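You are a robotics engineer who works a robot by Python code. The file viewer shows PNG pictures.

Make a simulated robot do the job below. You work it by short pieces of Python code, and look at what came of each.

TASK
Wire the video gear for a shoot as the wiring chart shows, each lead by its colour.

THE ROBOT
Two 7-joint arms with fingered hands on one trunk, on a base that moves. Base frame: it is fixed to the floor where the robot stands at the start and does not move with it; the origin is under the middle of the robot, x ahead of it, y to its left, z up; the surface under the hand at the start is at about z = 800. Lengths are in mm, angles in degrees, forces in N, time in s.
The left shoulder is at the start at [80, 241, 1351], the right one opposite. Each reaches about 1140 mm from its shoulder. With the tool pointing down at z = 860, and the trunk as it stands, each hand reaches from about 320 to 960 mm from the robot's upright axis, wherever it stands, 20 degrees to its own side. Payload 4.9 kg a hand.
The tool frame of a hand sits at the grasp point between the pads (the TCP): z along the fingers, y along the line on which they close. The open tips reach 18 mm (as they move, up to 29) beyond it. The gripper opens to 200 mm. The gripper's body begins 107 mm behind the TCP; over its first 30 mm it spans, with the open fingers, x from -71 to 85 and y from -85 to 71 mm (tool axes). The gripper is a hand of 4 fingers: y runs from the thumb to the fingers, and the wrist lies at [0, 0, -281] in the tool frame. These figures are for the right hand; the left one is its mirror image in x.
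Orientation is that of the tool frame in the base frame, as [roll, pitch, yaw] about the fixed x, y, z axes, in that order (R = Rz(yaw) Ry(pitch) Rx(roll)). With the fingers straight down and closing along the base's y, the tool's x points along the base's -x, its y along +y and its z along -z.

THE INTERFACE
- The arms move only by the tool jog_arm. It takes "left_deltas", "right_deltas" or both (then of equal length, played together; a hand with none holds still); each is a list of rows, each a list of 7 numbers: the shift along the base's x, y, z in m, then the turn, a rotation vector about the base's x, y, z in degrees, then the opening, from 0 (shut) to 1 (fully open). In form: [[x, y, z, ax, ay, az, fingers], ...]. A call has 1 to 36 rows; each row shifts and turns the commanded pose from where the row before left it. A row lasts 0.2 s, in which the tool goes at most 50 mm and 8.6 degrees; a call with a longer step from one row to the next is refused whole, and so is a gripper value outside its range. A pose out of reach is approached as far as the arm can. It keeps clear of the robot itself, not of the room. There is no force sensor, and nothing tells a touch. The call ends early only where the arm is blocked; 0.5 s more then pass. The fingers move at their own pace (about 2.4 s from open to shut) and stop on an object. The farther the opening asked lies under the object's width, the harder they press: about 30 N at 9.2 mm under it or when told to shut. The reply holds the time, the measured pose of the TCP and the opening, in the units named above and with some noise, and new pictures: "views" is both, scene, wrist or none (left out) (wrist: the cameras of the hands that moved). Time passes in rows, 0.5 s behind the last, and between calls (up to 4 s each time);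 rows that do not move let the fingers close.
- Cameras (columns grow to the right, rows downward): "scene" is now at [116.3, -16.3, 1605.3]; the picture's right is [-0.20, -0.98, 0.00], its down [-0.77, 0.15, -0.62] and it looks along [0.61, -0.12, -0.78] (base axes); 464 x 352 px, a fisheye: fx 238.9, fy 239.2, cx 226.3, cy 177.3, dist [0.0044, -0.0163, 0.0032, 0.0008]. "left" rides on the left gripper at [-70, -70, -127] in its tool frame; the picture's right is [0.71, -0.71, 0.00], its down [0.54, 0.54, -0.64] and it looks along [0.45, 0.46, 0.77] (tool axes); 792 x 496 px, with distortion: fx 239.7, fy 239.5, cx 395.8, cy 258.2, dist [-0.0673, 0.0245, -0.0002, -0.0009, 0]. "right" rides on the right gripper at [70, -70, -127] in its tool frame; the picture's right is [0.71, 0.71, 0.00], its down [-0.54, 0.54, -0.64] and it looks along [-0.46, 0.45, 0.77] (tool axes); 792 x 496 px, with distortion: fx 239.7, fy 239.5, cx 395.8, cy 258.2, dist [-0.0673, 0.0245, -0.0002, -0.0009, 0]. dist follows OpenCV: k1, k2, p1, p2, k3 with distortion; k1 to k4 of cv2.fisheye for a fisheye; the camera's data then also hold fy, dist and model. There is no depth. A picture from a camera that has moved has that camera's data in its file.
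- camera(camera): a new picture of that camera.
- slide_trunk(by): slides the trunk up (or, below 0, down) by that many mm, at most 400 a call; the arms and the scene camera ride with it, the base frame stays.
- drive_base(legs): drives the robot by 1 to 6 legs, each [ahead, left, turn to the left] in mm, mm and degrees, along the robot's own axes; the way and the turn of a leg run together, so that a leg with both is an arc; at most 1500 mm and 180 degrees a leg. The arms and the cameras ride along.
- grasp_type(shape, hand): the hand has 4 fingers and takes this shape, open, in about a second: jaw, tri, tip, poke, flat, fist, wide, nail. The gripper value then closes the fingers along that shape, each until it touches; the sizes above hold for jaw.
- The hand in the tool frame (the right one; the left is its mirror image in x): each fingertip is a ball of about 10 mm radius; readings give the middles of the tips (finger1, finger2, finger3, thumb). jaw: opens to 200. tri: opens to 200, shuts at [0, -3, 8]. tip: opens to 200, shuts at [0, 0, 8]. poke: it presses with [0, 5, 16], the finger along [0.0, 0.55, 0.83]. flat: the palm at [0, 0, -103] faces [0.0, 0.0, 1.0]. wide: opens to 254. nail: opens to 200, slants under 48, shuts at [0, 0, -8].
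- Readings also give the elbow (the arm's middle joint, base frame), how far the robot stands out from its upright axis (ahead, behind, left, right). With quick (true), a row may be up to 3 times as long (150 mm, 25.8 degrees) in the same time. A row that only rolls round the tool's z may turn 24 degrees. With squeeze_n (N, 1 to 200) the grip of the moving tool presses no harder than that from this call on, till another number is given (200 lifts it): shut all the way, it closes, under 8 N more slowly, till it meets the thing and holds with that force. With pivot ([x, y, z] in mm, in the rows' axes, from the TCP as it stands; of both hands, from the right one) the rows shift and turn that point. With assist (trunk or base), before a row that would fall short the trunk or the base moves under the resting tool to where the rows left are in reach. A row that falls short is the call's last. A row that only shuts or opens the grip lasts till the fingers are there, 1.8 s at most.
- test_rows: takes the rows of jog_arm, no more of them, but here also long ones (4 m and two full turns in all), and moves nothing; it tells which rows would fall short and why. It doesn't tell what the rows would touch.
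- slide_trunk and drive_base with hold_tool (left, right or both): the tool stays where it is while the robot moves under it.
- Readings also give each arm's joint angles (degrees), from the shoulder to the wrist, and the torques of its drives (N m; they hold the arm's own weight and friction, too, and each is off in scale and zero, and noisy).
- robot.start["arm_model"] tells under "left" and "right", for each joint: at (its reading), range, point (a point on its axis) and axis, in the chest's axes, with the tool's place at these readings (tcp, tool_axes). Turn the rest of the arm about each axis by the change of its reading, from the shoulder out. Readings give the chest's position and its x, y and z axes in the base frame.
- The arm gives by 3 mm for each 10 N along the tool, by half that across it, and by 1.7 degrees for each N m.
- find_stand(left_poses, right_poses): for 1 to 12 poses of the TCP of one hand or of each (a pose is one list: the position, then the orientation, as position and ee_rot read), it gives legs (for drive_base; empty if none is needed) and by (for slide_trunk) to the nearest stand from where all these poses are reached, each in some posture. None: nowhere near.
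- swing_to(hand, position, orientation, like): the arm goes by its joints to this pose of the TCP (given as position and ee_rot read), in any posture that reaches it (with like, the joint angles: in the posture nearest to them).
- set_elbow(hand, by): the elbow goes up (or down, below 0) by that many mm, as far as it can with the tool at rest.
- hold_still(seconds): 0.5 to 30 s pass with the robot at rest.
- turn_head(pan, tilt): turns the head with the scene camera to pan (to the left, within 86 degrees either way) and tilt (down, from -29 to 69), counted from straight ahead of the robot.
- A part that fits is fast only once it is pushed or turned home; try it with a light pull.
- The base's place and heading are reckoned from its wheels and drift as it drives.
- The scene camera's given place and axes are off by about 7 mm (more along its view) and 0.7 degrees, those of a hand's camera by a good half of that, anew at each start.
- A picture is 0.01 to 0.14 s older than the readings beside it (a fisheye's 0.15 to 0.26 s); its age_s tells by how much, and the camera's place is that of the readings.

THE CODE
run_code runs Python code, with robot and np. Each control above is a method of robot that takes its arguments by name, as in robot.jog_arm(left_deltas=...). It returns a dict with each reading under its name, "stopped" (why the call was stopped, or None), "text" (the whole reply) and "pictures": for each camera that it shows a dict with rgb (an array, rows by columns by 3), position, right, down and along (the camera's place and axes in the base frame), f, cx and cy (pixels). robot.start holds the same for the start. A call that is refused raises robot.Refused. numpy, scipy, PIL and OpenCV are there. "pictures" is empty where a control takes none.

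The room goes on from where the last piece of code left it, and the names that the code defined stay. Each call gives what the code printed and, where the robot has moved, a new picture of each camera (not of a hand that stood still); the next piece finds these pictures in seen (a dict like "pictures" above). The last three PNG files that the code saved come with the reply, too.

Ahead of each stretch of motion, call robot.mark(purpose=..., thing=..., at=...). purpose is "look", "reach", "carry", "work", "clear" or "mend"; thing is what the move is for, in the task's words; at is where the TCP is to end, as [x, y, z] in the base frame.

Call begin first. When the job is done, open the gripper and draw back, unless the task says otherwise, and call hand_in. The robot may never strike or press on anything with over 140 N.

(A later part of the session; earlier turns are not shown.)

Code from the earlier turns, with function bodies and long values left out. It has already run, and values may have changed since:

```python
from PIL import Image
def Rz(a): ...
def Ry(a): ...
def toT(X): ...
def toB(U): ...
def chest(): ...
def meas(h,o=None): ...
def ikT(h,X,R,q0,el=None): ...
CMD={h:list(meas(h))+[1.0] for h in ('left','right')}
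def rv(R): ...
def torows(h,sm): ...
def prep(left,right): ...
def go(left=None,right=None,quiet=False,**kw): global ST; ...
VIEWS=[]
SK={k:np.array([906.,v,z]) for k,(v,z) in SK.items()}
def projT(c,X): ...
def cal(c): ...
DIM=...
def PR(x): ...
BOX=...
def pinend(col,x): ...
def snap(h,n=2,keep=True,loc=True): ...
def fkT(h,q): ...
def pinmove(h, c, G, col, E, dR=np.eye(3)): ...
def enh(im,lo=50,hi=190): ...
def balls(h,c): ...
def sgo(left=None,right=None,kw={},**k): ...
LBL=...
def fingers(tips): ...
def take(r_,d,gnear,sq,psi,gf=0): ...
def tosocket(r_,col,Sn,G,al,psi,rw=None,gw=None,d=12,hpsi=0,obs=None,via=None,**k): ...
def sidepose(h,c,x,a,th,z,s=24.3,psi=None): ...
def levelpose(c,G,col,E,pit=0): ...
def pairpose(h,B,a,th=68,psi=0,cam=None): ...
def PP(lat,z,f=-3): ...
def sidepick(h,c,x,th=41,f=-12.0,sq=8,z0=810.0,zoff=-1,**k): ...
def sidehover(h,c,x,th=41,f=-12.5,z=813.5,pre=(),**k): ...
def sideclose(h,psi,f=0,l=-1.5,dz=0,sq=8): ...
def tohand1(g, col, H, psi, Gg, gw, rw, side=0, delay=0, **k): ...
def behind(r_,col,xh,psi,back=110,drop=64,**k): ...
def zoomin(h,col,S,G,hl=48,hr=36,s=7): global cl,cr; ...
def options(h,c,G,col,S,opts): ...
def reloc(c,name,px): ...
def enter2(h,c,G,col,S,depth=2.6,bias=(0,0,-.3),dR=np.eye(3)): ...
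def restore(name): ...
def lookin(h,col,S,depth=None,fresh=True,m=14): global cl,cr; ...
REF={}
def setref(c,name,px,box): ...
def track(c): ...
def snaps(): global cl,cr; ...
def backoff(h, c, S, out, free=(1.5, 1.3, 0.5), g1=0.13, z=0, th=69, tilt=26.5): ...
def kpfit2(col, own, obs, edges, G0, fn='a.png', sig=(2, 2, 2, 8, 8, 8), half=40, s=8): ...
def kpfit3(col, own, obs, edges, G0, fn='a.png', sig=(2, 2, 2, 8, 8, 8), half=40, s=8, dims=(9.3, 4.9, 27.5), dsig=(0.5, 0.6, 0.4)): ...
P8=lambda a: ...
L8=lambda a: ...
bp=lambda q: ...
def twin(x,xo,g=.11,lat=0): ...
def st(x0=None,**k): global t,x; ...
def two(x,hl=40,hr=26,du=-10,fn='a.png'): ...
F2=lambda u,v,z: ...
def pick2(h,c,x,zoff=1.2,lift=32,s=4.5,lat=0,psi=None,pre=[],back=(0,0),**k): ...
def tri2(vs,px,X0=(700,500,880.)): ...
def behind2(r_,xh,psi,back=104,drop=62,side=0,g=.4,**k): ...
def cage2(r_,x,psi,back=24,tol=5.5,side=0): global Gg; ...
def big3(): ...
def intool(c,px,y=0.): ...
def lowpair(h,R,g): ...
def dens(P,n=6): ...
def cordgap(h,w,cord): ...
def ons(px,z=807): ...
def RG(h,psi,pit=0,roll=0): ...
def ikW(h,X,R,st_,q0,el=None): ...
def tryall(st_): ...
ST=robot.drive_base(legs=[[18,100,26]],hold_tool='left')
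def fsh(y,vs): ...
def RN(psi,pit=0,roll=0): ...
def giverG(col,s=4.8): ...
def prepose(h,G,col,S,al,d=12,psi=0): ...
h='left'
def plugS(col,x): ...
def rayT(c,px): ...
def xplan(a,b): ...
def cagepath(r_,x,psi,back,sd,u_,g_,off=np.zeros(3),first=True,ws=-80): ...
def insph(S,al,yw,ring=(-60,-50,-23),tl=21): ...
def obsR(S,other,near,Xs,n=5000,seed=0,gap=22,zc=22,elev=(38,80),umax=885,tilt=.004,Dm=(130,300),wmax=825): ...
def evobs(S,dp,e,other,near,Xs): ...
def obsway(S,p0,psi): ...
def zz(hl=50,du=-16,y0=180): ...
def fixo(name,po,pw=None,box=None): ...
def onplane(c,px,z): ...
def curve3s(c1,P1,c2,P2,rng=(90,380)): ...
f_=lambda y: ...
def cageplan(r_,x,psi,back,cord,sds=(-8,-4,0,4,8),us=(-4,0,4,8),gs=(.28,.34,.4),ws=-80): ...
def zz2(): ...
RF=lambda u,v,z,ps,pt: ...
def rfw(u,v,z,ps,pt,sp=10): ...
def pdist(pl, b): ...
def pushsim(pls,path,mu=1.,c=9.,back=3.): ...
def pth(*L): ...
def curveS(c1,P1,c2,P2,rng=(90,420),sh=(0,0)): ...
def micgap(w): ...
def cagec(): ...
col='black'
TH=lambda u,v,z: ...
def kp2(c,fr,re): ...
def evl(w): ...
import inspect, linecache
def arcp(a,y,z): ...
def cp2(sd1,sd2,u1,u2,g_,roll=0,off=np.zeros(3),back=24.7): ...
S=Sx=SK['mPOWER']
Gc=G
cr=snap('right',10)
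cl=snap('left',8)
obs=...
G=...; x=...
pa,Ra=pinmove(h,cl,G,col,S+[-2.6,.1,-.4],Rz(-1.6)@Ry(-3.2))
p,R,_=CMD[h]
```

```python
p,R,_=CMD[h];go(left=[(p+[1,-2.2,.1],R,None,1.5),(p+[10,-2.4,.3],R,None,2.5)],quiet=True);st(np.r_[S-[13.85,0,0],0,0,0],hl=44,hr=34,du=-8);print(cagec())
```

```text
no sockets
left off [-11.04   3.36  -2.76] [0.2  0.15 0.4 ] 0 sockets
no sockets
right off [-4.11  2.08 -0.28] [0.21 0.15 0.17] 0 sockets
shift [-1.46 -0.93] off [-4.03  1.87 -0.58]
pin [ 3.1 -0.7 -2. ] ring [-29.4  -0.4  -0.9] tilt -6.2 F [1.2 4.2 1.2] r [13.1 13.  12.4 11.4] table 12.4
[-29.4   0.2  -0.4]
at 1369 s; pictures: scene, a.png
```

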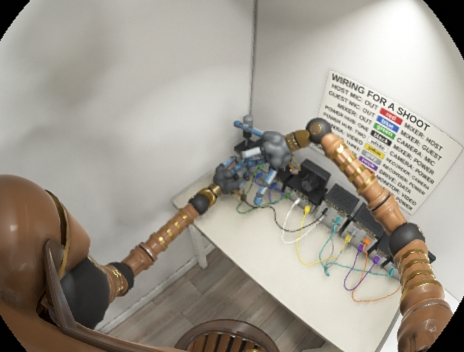

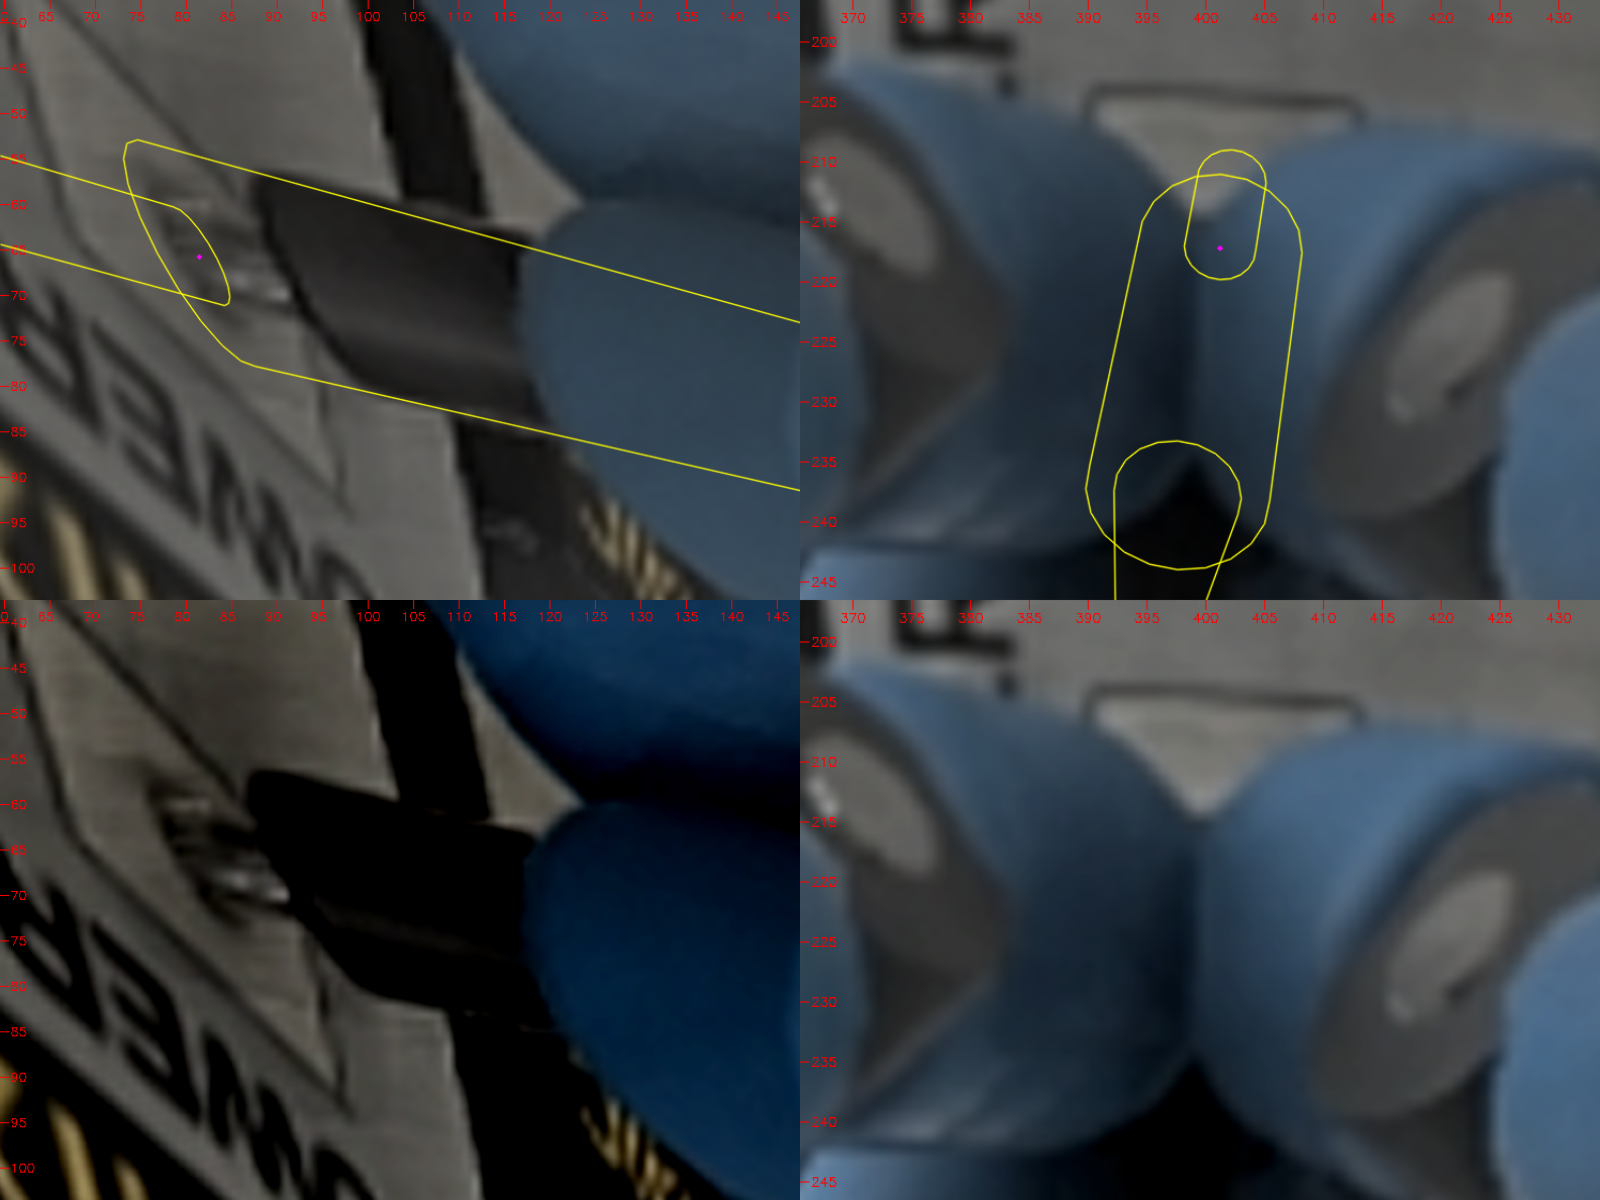

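```python
print(ST['text'][:1500]);print(ST['left_joint angles'],ST['left_elbow'],CMD['left'][0],meas('left')[0])
print([(j['range']) for j in robot.start['arm_model']['left']['joints']] if 'joints' in robot.start['arm_model']['left'] else robot.start['arm_model']['left'].keys())
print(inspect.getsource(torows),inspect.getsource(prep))
```

```text
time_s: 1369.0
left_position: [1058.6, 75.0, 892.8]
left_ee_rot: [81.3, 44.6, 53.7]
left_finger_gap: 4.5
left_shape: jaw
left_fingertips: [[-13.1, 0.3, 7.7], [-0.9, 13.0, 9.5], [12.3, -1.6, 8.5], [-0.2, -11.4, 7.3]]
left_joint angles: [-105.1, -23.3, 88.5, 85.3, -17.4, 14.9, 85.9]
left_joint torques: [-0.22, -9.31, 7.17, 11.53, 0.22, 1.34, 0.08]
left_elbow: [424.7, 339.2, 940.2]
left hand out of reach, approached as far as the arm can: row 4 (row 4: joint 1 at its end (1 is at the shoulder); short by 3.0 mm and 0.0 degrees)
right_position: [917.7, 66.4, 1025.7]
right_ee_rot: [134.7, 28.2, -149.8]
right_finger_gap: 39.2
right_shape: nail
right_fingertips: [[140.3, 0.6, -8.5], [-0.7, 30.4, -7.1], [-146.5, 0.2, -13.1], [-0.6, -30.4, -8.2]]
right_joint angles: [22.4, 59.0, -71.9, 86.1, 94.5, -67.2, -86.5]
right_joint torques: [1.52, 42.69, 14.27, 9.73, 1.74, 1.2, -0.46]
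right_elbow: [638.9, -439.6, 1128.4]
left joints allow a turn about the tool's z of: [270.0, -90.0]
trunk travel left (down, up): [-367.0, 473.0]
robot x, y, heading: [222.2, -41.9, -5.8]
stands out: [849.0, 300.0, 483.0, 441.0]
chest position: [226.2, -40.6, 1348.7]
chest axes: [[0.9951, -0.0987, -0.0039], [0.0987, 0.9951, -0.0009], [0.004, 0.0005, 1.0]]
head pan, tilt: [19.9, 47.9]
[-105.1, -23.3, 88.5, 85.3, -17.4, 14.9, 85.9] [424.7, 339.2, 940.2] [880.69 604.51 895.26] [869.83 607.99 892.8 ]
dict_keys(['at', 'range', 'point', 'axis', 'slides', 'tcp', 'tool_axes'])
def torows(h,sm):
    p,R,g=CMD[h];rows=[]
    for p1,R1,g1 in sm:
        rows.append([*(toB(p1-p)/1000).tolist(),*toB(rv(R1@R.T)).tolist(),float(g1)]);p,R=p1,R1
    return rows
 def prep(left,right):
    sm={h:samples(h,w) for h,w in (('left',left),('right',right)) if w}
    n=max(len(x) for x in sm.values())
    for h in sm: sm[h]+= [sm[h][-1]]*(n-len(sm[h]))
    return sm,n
at 1369 s; pictures: none, as the robot has not moved
```

```python
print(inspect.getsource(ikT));print(robot.start['arm_model']['left']['range'])
q0=np.array(ST['left_joint angles']);pm,Rm=meas('left')[:2]
for e_ in (900,920,940,960,980,1000,1030,1060):
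    q_,er,pts=ikT('left',pm+[10,0,0],Rm,q0,e_);print(e_,q_.round(),round(er,2))
print(robot.test_rows(left_deltas=[[*(toB(np.array([3.,0,0]))/1000),0,0,0,0]]*4)['text'])
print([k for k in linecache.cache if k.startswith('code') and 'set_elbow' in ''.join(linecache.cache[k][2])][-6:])
```

```text
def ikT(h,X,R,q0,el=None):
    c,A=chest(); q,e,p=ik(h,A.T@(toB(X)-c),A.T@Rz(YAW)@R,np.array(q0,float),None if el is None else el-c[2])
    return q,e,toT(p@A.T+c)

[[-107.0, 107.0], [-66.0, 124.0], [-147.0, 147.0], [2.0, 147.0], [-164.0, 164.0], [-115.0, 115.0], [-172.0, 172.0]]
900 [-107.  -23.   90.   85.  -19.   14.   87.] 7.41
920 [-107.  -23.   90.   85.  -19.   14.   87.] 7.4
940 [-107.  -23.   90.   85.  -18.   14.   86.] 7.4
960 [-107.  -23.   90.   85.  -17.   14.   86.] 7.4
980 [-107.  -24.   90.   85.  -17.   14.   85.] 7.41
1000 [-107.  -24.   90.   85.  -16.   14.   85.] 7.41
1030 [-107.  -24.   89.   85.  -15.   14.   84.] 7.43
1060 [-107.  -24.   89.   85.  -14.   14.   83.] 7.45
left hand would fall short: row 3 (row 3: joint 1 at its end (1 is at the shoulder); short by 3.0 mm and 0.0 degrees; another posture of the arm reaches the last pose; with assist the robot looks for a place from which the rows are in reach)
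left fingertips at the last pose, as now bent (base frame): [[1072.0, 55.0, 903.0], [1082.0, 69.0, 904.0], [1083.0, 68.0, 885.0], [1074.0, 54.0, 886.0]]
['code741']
at 1369 s; pictures: scene
```

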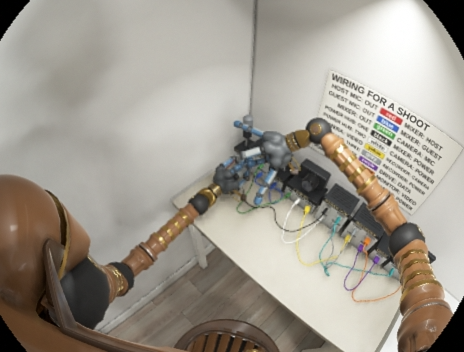

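```python
from scipy.optimize import least_squares
def manif(pm,Rm,q0,vals,j=0):
    q=q0.copy();o=[]
    for v_ in vals:
        def rs(z):
            qq=np.insert(z,j,v_);f_=fkT('left',qq);return np.r_[f_[0]-pm,rv(f_[1]@Rm.T)*3]
        z=least_squares(rs,np.delete(q,j));q=np.insert(z.x,j,v_);f_=fkT('left',q);print(q.round(),round(z.cost,3),np.array(f_[2])[3].round() if len(f_)>2 else '')
f0=fkT('left',q0);print(f0[0],pm,len(f0))
manif(f0[0],f0[1],q0,np.arange(-105,-60,5.))
```

```text
[866.38 606.92 896.04] [869.83 607.99 892.8 ] 3
[-105.  -22.   90.   85.  -24.   15.   91.] 0.009 [191. 503. 934.]
[-100.  -17.   90.   88.  -46.   15.  109.] 63.706 [185. 470. 921.]
[-95. -12.  90.  90. -63.  17. 121.] 195.635 [186. 432. 911.]
[-90.  -6.  90.  92. -74.  20. 127.] 314.905 [196. 394. 904.]
[-85.  -1.  90.  92. -82.  24. 130.] 369.148 [212. 358. 901.]
[-80.   4.  90.  92. -87.  29. 130.] 345.642 [232. 328. 903.]
[-75.   9.  90.  91. -91.  35. 130.] 263.274 [256. 304. 907.]
[-70.  13.  90.  90. -95.  40. 129.] 156.246 [282. 288. 913.]
[-65.  17.  90.  88. -98.  47. 127.] 60.176 [307. 278. 921.]
at 1369 s; pictures: none, as the robot has not moved
```

```python
manif(f0[0],f0[1],q0,np.arange(88,30,-6.),j=2);print()
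manif(f0[0],f0[1],q0,np.arange(94,140,6.),j=2);print(toT(np.array(ST['left_elbow'])))
print('5 mm further');manif(f0[0]+[10,0,0],f0[1],q0,np.arange(88,30,-6.),j=2)
```

```text
[-105.  -24.   88.   85.  -15.   15.   84.] 0.0 [189. 514. 939.]
[-106.  -30.   82.   85.   16.   15.   58.] 0.0 [186. 552. 958.]
[-109.  -37.   76.   85.   45.   19.   36.] 0.0 [190. 592. 983.]
[-112.  -44.   70.   85.   65.   25.   24.] 0.0 [ 202.  631. 1015.]
[-116.  -50.   64.   85.   77.   33.   19.] 0.0 [ 221.  664. 1050.]
[-121.  -57.   58.   85.   87.   41.   17.] 0.0 [ 248.  689. 1086.]
[-125.  -63.   52.   85.   95.   49.   17.] 0.0 [ 279.  706. 1122.]
[-130.  -68.   46.   85.  102.   56.   18.] 0.0 [ 313.  714. 1155.]
[-135.  -73.   40.   85.  108.   63.   20.] 0.0 [ 348.  714. 1185.]
[-141.  -76.   34.   85.  114.   69.   23.] 0.0 [ 384.  706. 1211.]

[-105.  -19.   94.   85.  -37.   17.  102.] 0.0 [195. 483. 926.]
[-107.  -15.  100.   85.  -50.   20.  111.] 0.0 [202. 458. 918.]
[-110.  -12.  106.   85.  -58.   23.  116.] 0.0 [209. 440. 914.]
[-113.  -10.  112.   85.  -63.   25.  119.] 0.0 [215. 426. 911.]
[-117.   -9.  118.   85.  -66.   26.  120.] 0.0 [219. 416. 909.]
[-122.   -8.  124.   85.  -69.   27.  122.] 0.0 [223. 409. 908.]
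[-127.   -7.  130.   85.  -71.   28.  122.] 0.0 [227. 402. 908.]
[-132.   -6.  136.   85.  -72.   29.  123.] 0.0 [230. 397. 907.]
[190.23 509.16 940.2 ]
5 mm further
[-108.  -26.   88.   84.   -2.   14.   73.] 0.0 [197. 530. 946.]
[-109.  -32.   82.   84.   27.   16.   50.] 0.0 [197. 565. 966.]
[-112.  -38.   76.   84.   51.   20.   32.] 0.0 [202. 602. 991.]
[-115.  -45.   70.   84.   68.   27.   23.] 0.0 [ 215.  637. 1022.]
[-118.  -52.   64.   84.   80.   34.   18.] 0.0 [ 235.  667. 1056.]
[-123.  -58.   58.   84.   88.   42.   17.] 0.0 [ 261.  690. 1091.]
[-127.  -63.   52.   84.   96.   49.   18.] 0.0 [ 292.  704. 1126.]
[-132.  -68.   46.   84.  103.   56.   19.] 0.0 [ 325.  711. 1158.]
[-137.  -73.   40.   84.  109.   63.   21.] 0.0 [ 359.  710. 1186.]
[-142.  -77.   34.   84.  115.   69.   24.] 0.0 [ 393.  702. 1211.]
at 1369 s; pictures: none, as the robot has not moved
```

```python
for dz in (-100,-50,50,100,150):
    print('trunk',dz,end=' ');manif(f0[0]+[10,0,-dz],f0[1],q0,[86.],j=2)
for a_ in (-3,3):
    print('yaw',a_,end=' ');manif(f0[0]+[10,0,0],Rz(a_)@f0[1],q0,[86.],j=2)
ks=[k for k in linecache.cache if k.startswith('code') and 'slide_trunk' in ''.join(linecache.cache[k][2])];print(ks[-6:])
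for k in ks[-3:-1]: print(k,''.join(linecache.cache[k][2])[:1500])
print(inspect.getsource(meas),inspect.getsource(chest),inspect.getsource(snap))
```

```text
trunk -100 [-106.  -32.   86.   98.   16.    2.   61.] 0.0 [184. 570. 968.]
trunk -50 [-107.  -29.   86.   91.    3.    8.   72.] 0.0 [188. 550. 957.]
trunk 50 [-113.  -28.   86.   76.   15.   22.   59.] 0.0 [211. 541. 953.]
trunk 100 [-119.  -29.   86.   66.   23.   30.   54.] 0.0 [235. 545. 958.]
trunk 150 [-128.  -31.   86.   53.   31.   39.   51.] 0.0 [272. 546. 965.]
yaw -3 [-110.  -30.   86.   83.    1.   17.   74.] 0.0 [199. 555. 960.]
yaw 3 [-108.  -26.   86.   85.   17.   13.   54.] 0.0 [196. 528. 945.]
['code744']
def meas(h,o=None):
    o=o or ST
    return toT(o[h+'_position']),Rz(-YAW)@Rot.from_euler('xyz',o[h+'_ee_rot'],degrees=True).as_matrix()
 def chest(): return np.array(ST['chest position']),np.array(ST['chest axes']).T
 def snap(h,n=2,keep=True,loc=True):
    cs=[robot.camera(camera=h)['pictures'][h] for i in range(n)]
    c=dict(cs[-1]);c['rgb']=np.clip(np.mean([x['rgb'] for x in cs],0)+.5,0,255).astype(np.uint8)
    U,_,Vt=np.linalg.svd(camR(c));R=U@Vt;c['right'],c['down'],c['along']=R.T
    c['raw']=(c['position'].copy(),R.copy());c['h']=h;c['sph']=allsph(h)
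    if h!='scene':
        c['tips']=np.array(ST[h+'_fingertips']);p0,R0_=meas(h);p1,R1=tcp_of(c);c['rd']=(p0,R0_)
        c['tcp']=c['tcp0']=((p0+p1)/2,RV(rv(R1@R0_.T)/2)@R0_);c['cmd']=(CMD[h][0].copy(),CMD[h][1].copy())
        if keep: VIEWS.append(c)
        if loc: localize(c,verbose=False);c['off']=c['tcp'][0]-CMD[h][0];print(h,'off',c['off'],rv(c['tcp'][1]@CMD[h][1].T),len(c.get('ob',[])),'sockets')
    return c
at 1369 s; pictures: none, as the robot has not moved
```

```python
def fkshift(du,dv,da):
    c_=toT(np.r_[ST['robot x, y, heading'][:2],0]);Q=Rz(-da)
    return c_+Q@(f0[0]+[10,0,0]-[du,dv,0]-c_),Q@f0[1]
print(toT(np.r_[ST['robot x, y, heading'][:2],0]),toT(np.array(ST['chest position'])))
for a_ in ((0,30,0),(0,60,0),(20,0,0),(0,0,3),(0,0,6),(0,0,10),(0,40,5),(15,50,0)):
    print(a_,end=' ');manif(*fkshift(*a_),q0,[80.],j=2)
import collections
src=[k for k in linecache.cache if k.startswith('code') and 'drive_base' in ''.join(linecache.cache[k][2])];print(src)
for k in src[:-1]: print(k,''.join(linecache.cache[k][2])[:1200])
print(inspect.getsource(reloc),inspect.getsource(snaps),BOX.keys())
```

```text
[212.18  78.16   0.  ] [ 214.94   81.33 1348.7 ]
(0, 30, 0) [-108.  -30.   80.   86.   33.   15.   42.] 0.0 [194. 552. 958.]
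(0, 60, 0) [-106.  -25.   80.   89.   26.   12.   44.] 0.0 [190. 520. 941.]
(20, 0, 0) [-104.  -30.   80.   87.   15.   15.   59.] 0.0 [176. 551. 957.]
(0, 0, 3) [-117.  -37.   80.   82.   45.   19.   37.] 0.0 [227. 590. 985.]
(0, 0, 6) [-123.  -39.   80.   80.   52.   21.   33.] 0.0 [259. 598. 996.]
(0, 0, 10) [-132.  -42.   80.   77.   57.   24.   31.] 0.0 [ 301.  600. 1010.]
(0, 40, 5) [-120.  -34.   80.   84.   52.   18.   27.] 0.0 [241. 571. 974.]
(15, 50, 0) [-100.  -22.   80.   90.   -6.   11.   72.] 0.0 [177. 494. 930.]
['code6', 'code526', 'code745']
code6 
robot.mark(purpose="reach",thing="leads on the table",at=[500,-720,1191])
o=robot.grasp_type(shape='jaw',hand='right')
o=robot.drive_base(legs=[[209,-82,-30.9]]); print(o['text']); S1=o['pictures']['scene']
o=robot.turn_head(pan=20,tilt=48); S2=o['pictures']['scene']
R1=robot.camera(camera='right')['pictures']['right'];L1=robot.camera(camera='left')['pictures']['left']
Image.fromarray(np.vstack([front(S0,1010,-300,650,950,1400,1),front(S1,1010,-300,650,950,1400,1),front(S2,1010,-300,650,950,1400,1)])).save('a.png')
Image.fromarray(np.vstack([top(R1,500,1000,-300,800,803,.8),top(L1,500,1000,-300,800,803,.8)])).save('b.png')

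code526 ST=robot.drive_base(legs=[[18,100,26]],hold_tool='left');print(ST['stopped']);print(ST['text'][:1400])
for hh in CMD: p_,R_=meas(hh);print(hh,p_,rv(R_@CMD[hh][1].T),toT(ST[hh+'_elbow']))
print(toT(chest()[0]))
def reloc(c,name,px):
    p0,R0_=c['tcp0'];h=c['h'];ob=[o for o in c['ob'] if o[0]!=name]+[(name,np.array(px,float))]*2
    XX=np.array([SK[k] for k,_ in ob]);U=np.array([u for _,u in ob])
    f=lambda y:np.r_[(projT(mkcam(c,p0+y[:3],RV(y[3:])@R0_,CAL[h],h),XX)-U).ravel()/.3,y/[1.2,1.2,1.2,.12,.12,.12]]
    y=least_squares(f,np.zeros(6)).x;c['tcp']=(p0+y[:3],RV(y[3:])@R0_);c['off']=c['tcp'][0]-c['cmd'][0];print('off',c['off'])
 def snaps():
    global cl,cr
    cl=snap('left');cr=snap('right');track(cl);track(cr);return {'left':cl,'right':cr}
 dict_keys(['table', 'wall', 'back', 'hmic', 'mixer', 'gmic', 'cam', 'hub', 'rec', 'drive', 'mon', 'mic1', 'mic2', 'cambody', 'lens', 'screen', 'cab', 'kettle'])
at 1369 s; pictures: none, as the robot has not moved
```

```python
robot.mark(purpose='work',thing='black plug into '+LBL['mPOWER']+', base closer for reach',at=list(ST['left_position']))
ST=robot.drive_base(legs=[[25,0,0]],hold_tool='both');print(ST['stopped'],ST['text'][:1300])
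FREE=np.array([-.5,1.5,-.8]);CMD['left'][0]=meas('left')[0]-FREE
st(np.r_[S-[13.85,0,0],0,0,0],hl=44,hr=34,du=-8);print(cagec(),meas('left')[0],meas('right')[0])
```

```text
None time_s: 1370.0
left_position: [1059.3, 74.2, 893.2]
left_ee_rot: [81.3, 44.7, 53.8]
left_finger_gap: 4.4
left_shape: jaw
left_fingertips: [[-13.1, 0.3, 7.7], [-0.9, 13.0, 9.5], [12.3, -1.6, 8.5], [-0.2, -11.4, 7.3]]
left_joint angles: [-96.9, -22.9, 80.8, 89.0, -18.0, 14.3, 85.8]
left_joint torques: [0.16, -7.19, 7.4, 11.86, 0.55, 1.14, 0.15]
left_elbow: [424.5, 340.8, 934.8]
right_position: [917.8, 65.8, 1025.7]
right_ee_rot: [134.7, 28.2, -149.8]
right_finger_gap: 39.2
right_shape: nail
right_fingertips: [[140.3, 0.6, -8.5], [-0.7, 30.4, -7.1], [-146.5, 0.2, -13.1], [-0.6, -30.4, -8.2]]
right_joint angles: [24.6, 57.9, -73.6, 91.2, 92.7, -66.3, -83.3]
right_joint torques: [0.29, 40.47, 14.5, 9.42, 1.68, 1.08, -0.3]
right_elbow: [653.1, -454.1, 1121.6]
trunk travel left (down, up): [-368.0, 472.0]
robot x, y, heading: [246.3, -44.0, -5.7]
stands out: [825.0, 300.0, 485.0, 452.0]
chest position: [251.7, -43.6, 1350.3]
chest axes: [[0.9951, -0.099, -0.0045], [0.099, 0.9951, -0.0009], [0.0046, 0.0005, 1.0]]
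head pan, tilt: [19.9, 47.9]
no sockets
left off [-0.26  2.09 -1.45] [0.16 0.19 0.5 ] 0 sockets
no sockets
right off [-3.94  0.9   0.16] [0.27 0.09 0.15] 0 sockets
shift [ 0.06 -0.99] off [-3.97  0.83  0.03]
pin [ 4.6 -0.2 -2. ] ring [-27.9  -0.   -0.9] tilt -6.2 F [-2.  4.  1.] r [13.1 13.  12.4 11.4] table 12.6
[-28.    0.6  -0.4] [870.84 607.66 893.2 ] [ 753.74  527.79 1025.7 ]
at 1370 s; pictures: scene, a.png
```

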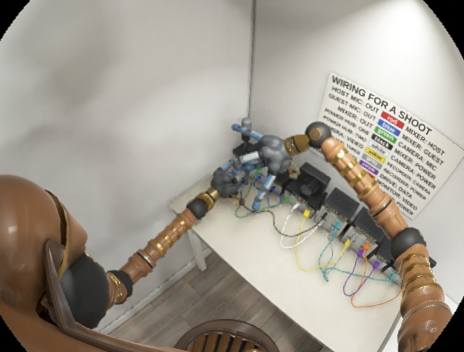

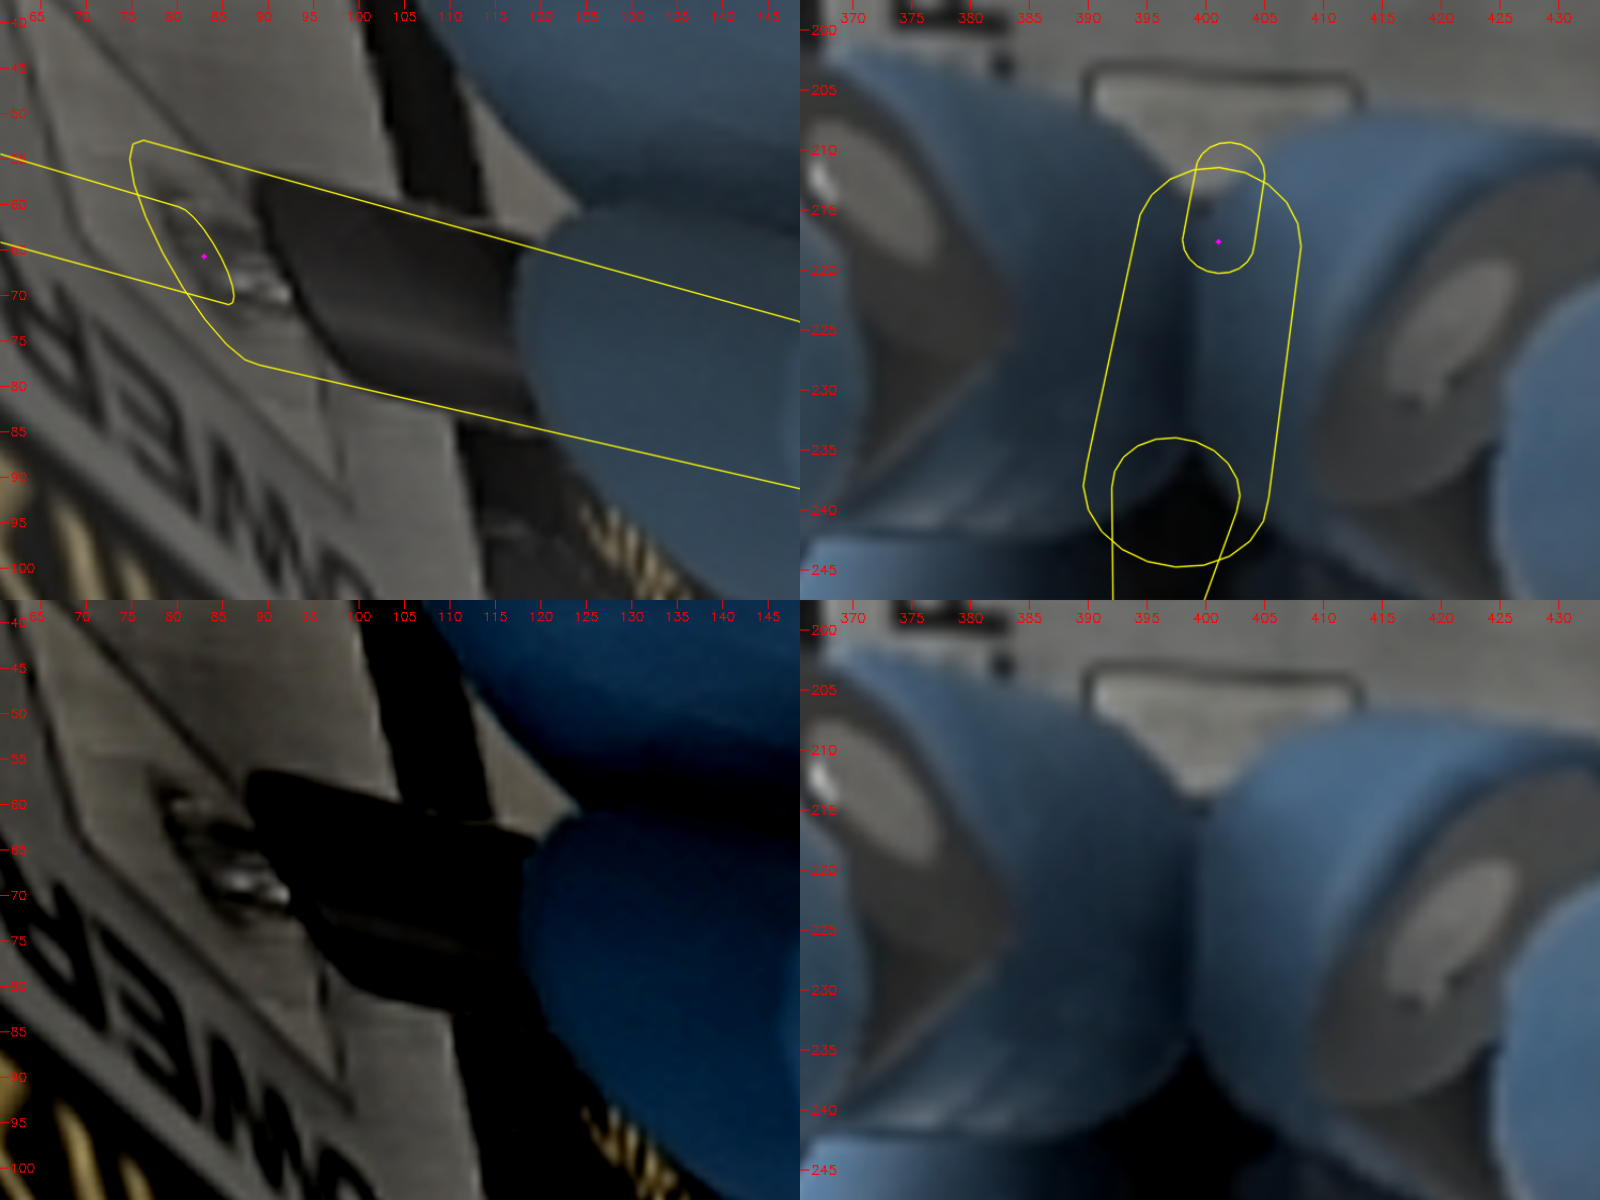

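```python
T0=np.array(ST['left_joint torques']);FREE=cl['off'].copy()
robot.mark(purpose='work',thing='black plug into '+LBL['mPOWER'],at=toB(CMD[h][0]+[9,0,0]).tolist())
p,R,_=CMD[h];go(left=[(p+[2,-.6,.5],R,None,2),(p+[9.5,-1.,.7],R,None,2.5)],quiet=True);print('short' in ST['text'],ST['left_joint angles']);st(np.r_[S-[13.85,0,0],0,0,0],hl=44,hr=34,du=-8);print(cagec())
```

```text
False [-98.9, -22.9, 82.6, 88.3, -17.7, 14.1, 85.6]
no sockets
left off [-4.92  3.52 -1.57] [0.13 0.27 0.6 ] 0 sockets
no sockets
right off [-4.72  1.6   0.18] [0.28 0.15 0.14] 0 sockets
Traceback (most recent call last):
  File "code747", line 3, in <module>
    p,R,_=CMD[h];go(left=[(p+[2,-.6,.5],R,None,2),(p+[9.5,-1.,.7],R,None,2.5)],quiet=True);print('short' in ST['text'],ST['left_joint angles']);st(np.r_[S-[13.85,0,0],0,0,0],hl=44,hr=34,du=-8);print(cagec())
                                                                                                                                                ~~^^^^^^^^^^^^^^^^^^^^^^^^^^^^^^^^^^^^^^^^^^^^^^
  File "code436", line 5, in st
    C=snaps();x=xof(G,*C[h]['tcp']);t=np.array(ST[h+'_fingertips']);rg=balls(h,C[h]).mean(0)-S
  File "code312", line 12, in snaps
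    cl=snap('left');cr=snap('right');track(cl);track(cr);return {'left':cl,'right':cr}
                                               ~~~~~^^^^
  File "code312", line 8, in track
    _,M=cv2.findTransformECC(r_['im'][y0:y1,x0:x1_],c['rgb'].mean(2).astype(np.float32),M,cv2.MOTION_TRANSLATION,(3,60,1e-5),None,3)
        ~~~~~~~~~~~~~~~~~~~~^^^^^^^^^^^^^^^^^^^^^^^^^^^^^^^^^^^^^^^^^^^^^^^^^^^^^^^^^^^^^^^^^^^^^^^^^^^^^^^^^^^^^^^^^^^^^^^^^^^^^^^^
cv2.error: OpenCV(4.12.0) /io/opencv/modules/video/src/ecc.cpp:589: error: (-7:Iterations do not converge) The algorithm stopped before its convergence. The correlation is going to be minimized. Images may be uncorrelated or non-overlapped in function 'findTransformECC'
at 1372 s; pictures: scene, left
```

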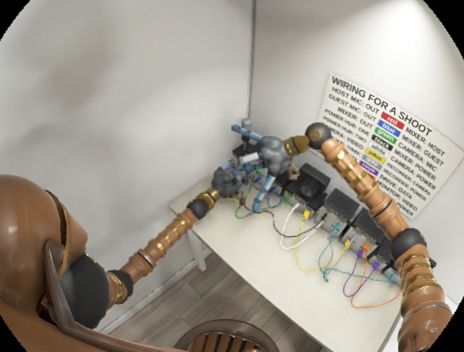

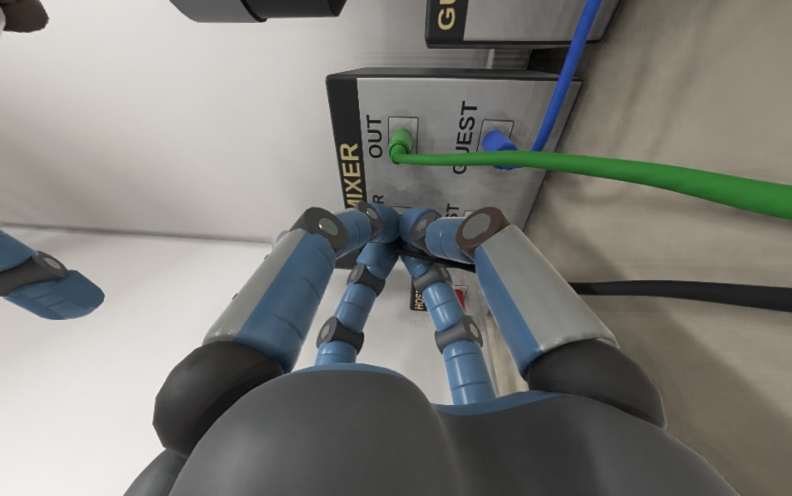

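```python
REF.clear();st(np.r_[S-[13.85,0,0],0,0,0],hl=44,hr=34,du=-8);print(cagec())
```

```text
no sockets
left off [-4.92  3.52 -1.57] [0.13 0.27 0.6 ] 0 sockets
no sockets
right off [-4.72  1.6   0.18] [0.28 0.15 0.14] 0 sockets
pin [ 9.4  0.3 -1.4] ring [-23.4   0.3  -0.4] tilt -6.1 F [-6.2 -1.3 -0.4] r [13.1 12.4 12.4 11.4] table 13.6
[-23.4   0.8  -0.1]
at 1372 s; pictures: a.png
```

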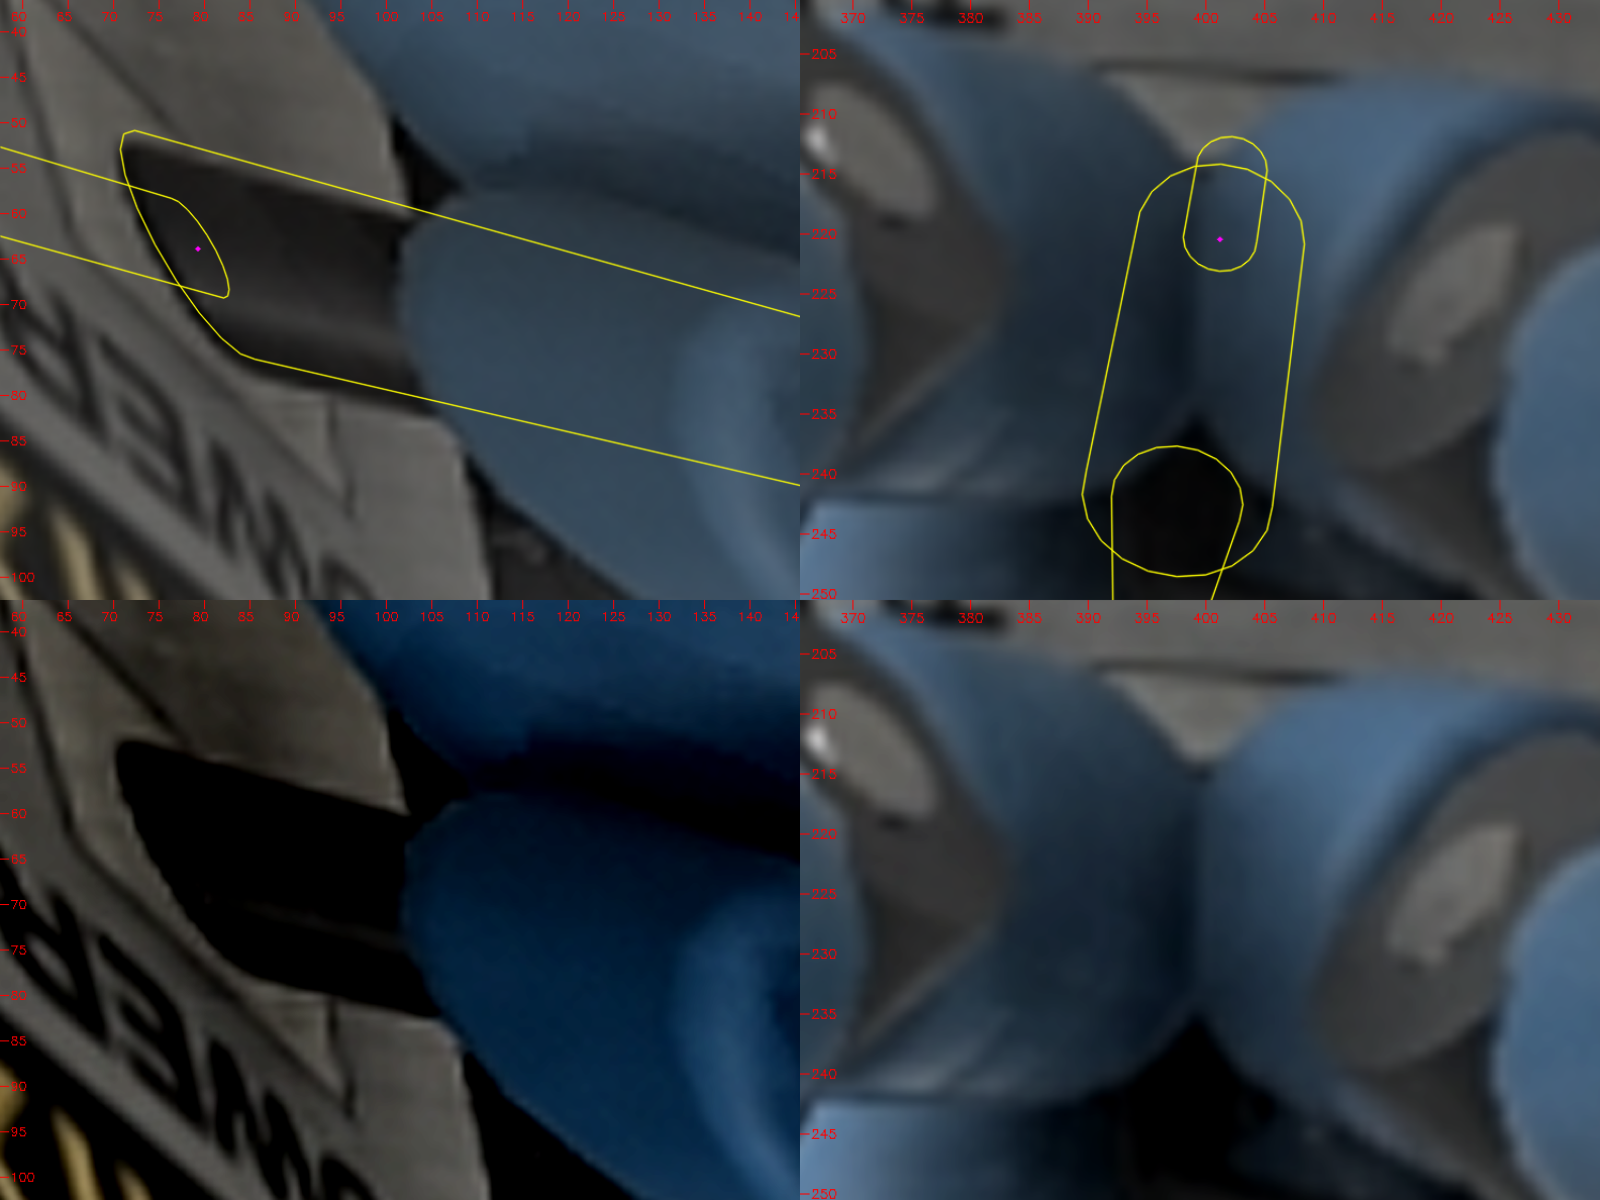

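```python
p,R,_=CMD[h];go(left=[(p+[2.2,-.4,.2],R,None,2)],quiet=True);print('short' in ST['text'],ST['left_joint angles']);st(np.r_[S-[13.85,0,0],0,0,0],hl=44,hr=34,du=-8);print(cagec())
def zoomat(c,name,half=30,sc=8,du=-8):
    cc=cal(c);px=projT(cc,np.array([SK[name]+[du,0,0]]))[0];k=np.linalg.norm(projT(cc,np.array([SK[name]+[du-1,0,0]]))[0]-px)
    return px,k
best=[]
for i,c in enumerate(VIEWS[-140:]):
    if c['h']=='scene': continue
    px,k=zoomat(c,'cVIDEO')
    if 15<px[0]<777 and 15<px[1]<400 and (SK['cVIDEO']-toT(c['position']))@toT(c['along'])>0: best.append((round(k,2),i-140,c['h'],px.round().tolist()))
print(sorted(best,reverse=True)[:14])
```

```text
False [-99.2, -22.9, 82.8, 88.2, -17.7, 14.0, 85.6]
no sockets
left off [-6.67  3.95 -1.46] [0.13 0.32 0.69] 0 sockets
no sockets
right off [-5.    1.84  0.46] [0.28 0.14 0.15] 0 sockets
pin [ 9.9  0.4 -1.2] ring [-22.9   0.3  -0.1] tilt -6.1 F [-4.7  0.5 -1.6] r [13.1 12.4 12.4 11.4] table 14.2
[-23.    0.8   0.2]
[(np.float64(1.92), -128, 'right', [46.0, 254.0]), (np.float64(1.69), -36, 'right', [145.0, 71.0]), (np.float64(1.68), -38, 'right', [146.0, 71.0]), (np.float64(1.68), -40, 'right', [146.0, 71.0]), (np.float64(1.67), -42, 'right', [147.0, 71.0]), (np.float64(1.67), -44, 'right', [147.0, 71.0]), (np.float64(1.67), -47, 'right', [146.0, 71.0]), (np.float64(1.14), -21, 'right', [35.0, 63.0]), (np.float64(1.13), -19, 'right', [38.0, 64.0]), (np.float64(1.08), -132, 'right', [239.0, 201.0]), (np.float64(1.02), -77, 'right', [97.0, 97.0]), (np.float64(1.02), -79, 'right', [97.0, 98.0]), (np.float64(1.02), -133, 'right', [259.0, 179.0]), (np.float64(1.02), -134, 'right', [259.0, 179.0])]
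at 1372 s; pictures: scene, a.png
```

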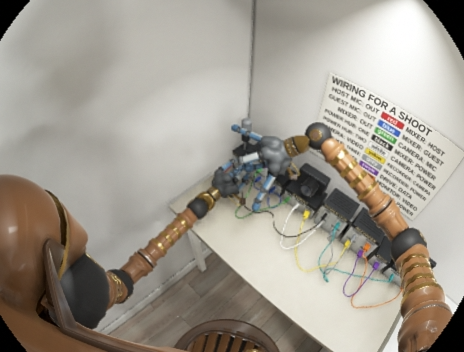

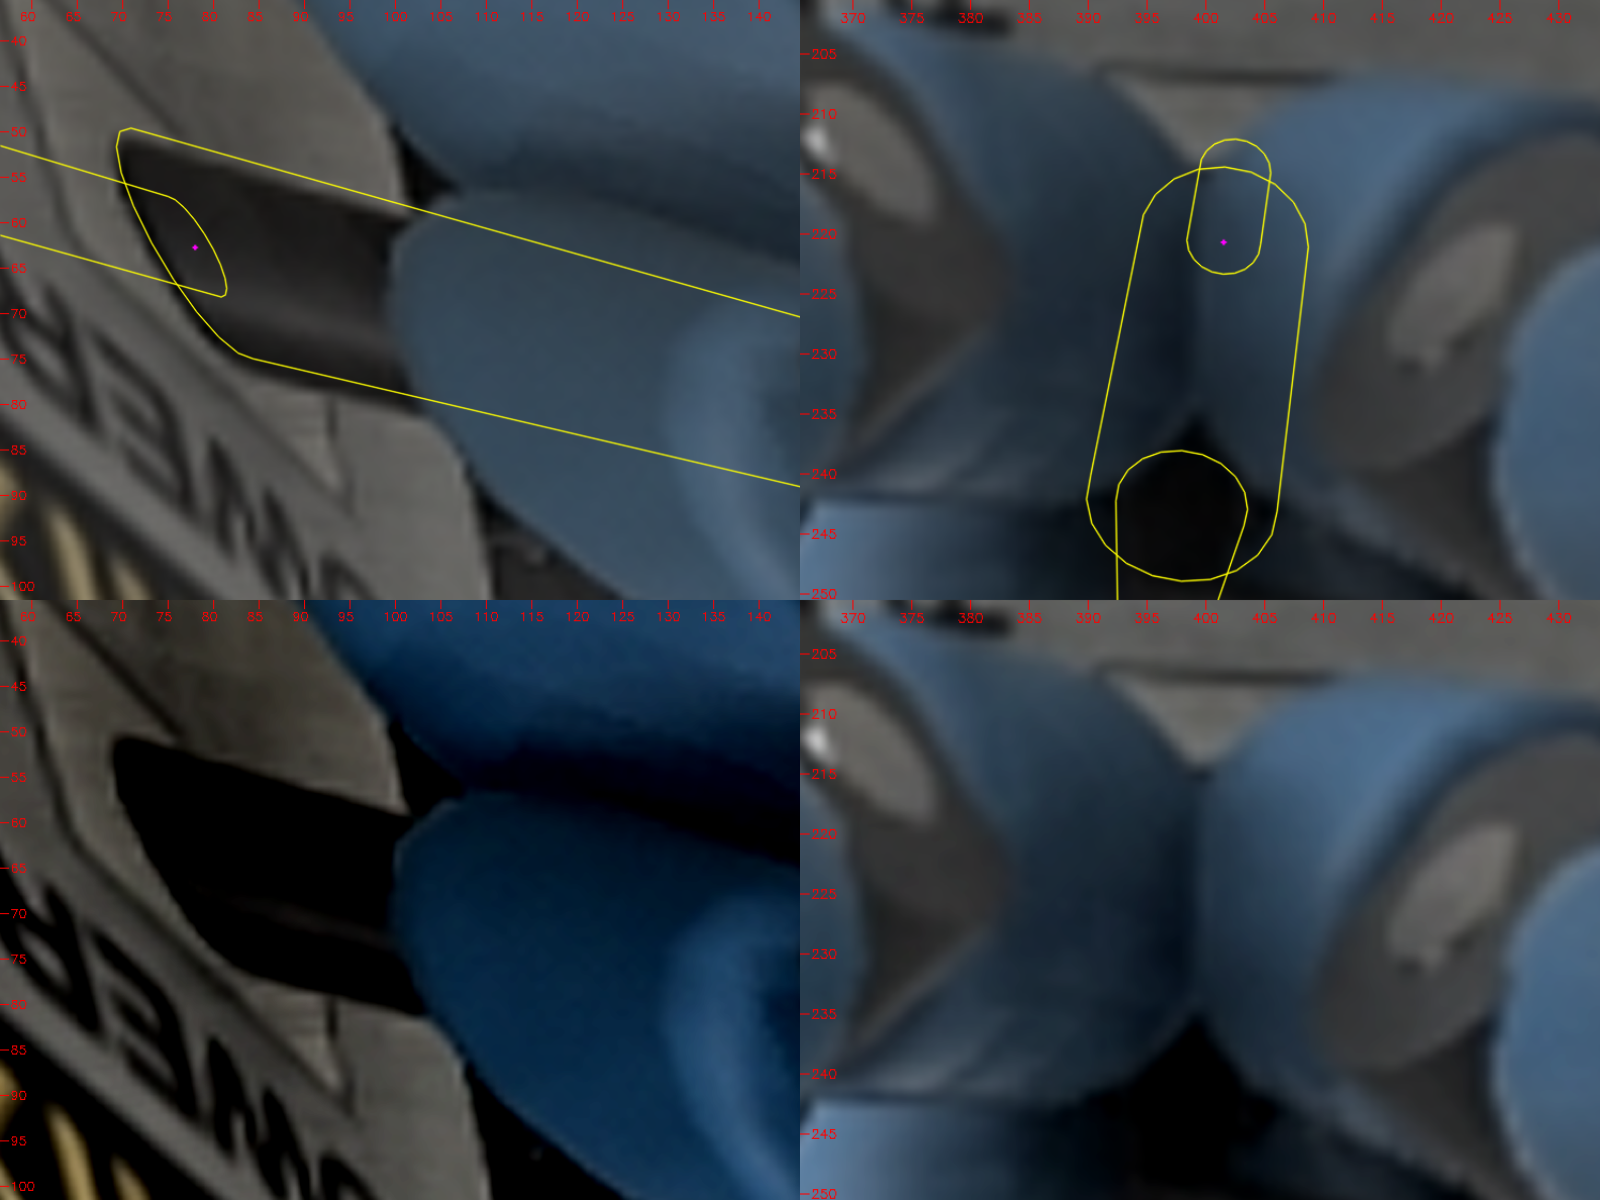

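```python
ims=[]
for i in (-128,-36,-21,-19,-77,-132):
    c=VIEWS[i];px,k=zoomat(c,'cVIDEO');r_=28 if k<1.3 else 40
    x0_,y0_=int(max(0,px[0]-r_)),int(max(0,px[1]-r_));ims.append(np.array(Image.fromarray(c['rgb'][y0_:y0_+2*r_,x0_:x0_+2*r_]).resize((520,520),Image.BICUBIC)))
Image.fromarray(enh(np.vstack([np.hstack(ims[:3]),np.hstack(ims[3:])]),0,200)).save('a.png')
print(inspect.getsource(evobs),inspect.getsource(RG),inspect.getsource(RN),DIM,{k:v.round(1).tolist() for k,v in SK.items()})
```

```text
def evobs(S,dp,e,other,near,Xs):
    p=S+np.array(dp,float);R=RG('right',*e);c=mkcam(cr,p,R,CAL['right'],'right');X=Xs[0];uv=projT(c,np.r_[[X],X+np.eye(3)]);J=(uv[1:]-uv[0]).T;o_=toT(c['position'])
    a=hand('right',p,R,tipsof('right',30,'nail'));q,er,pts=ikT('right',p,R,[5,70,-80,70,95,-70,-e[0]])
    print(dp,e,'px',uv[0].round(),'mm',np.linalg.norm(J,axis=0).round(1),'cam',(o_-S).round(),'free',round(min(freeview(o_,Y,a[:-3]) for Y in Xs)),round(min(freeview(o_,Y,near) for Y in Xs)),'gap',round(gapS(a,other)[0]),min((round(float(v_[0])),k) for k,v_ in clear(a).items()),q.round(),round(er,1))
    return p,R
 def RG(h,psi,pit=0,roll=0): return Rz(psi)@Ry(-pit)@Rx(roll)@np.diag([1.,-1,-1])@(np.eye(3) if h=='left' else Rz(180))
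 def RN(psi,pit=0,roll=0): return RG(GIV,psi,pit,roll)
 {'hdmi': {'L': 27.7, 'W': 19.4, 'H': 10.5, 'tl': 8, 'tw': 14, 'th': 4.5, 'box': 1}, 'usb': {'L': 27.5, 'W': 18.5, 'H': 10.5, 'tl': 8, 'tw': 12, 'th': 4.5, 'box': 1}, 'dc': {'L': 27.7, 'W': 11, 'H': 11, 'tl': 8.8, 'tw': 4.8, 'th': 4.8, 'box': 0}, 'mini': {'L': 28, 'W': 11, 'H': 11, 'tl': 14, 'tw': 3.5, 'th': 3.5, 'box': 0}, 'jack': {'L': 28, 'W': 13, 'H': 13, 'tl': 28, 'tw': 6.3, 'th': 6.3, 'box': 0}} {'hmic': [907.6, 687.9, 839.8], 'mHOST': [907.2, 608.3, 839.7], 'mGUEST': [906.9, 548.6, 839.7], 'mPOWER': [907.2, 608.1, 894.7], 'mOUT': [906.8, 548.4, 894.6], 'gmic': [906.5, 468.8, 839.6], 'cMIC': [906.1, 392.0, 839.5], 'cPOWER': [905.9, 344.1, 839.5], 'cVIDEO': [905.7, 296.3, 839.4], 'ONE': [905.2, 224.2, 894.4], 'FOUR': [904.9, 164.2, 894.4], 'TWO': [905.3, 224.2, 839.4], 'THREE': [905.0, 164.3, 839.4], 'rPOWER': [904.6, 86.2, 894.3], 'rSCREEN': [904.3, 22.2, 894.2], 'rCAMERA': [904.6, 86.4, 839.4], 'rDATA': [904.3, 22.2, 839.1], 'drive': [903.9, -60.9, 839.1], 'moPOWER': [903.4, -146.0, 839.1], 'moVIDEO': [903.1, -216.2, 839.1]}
at 1372 s; pictures: a.png
```

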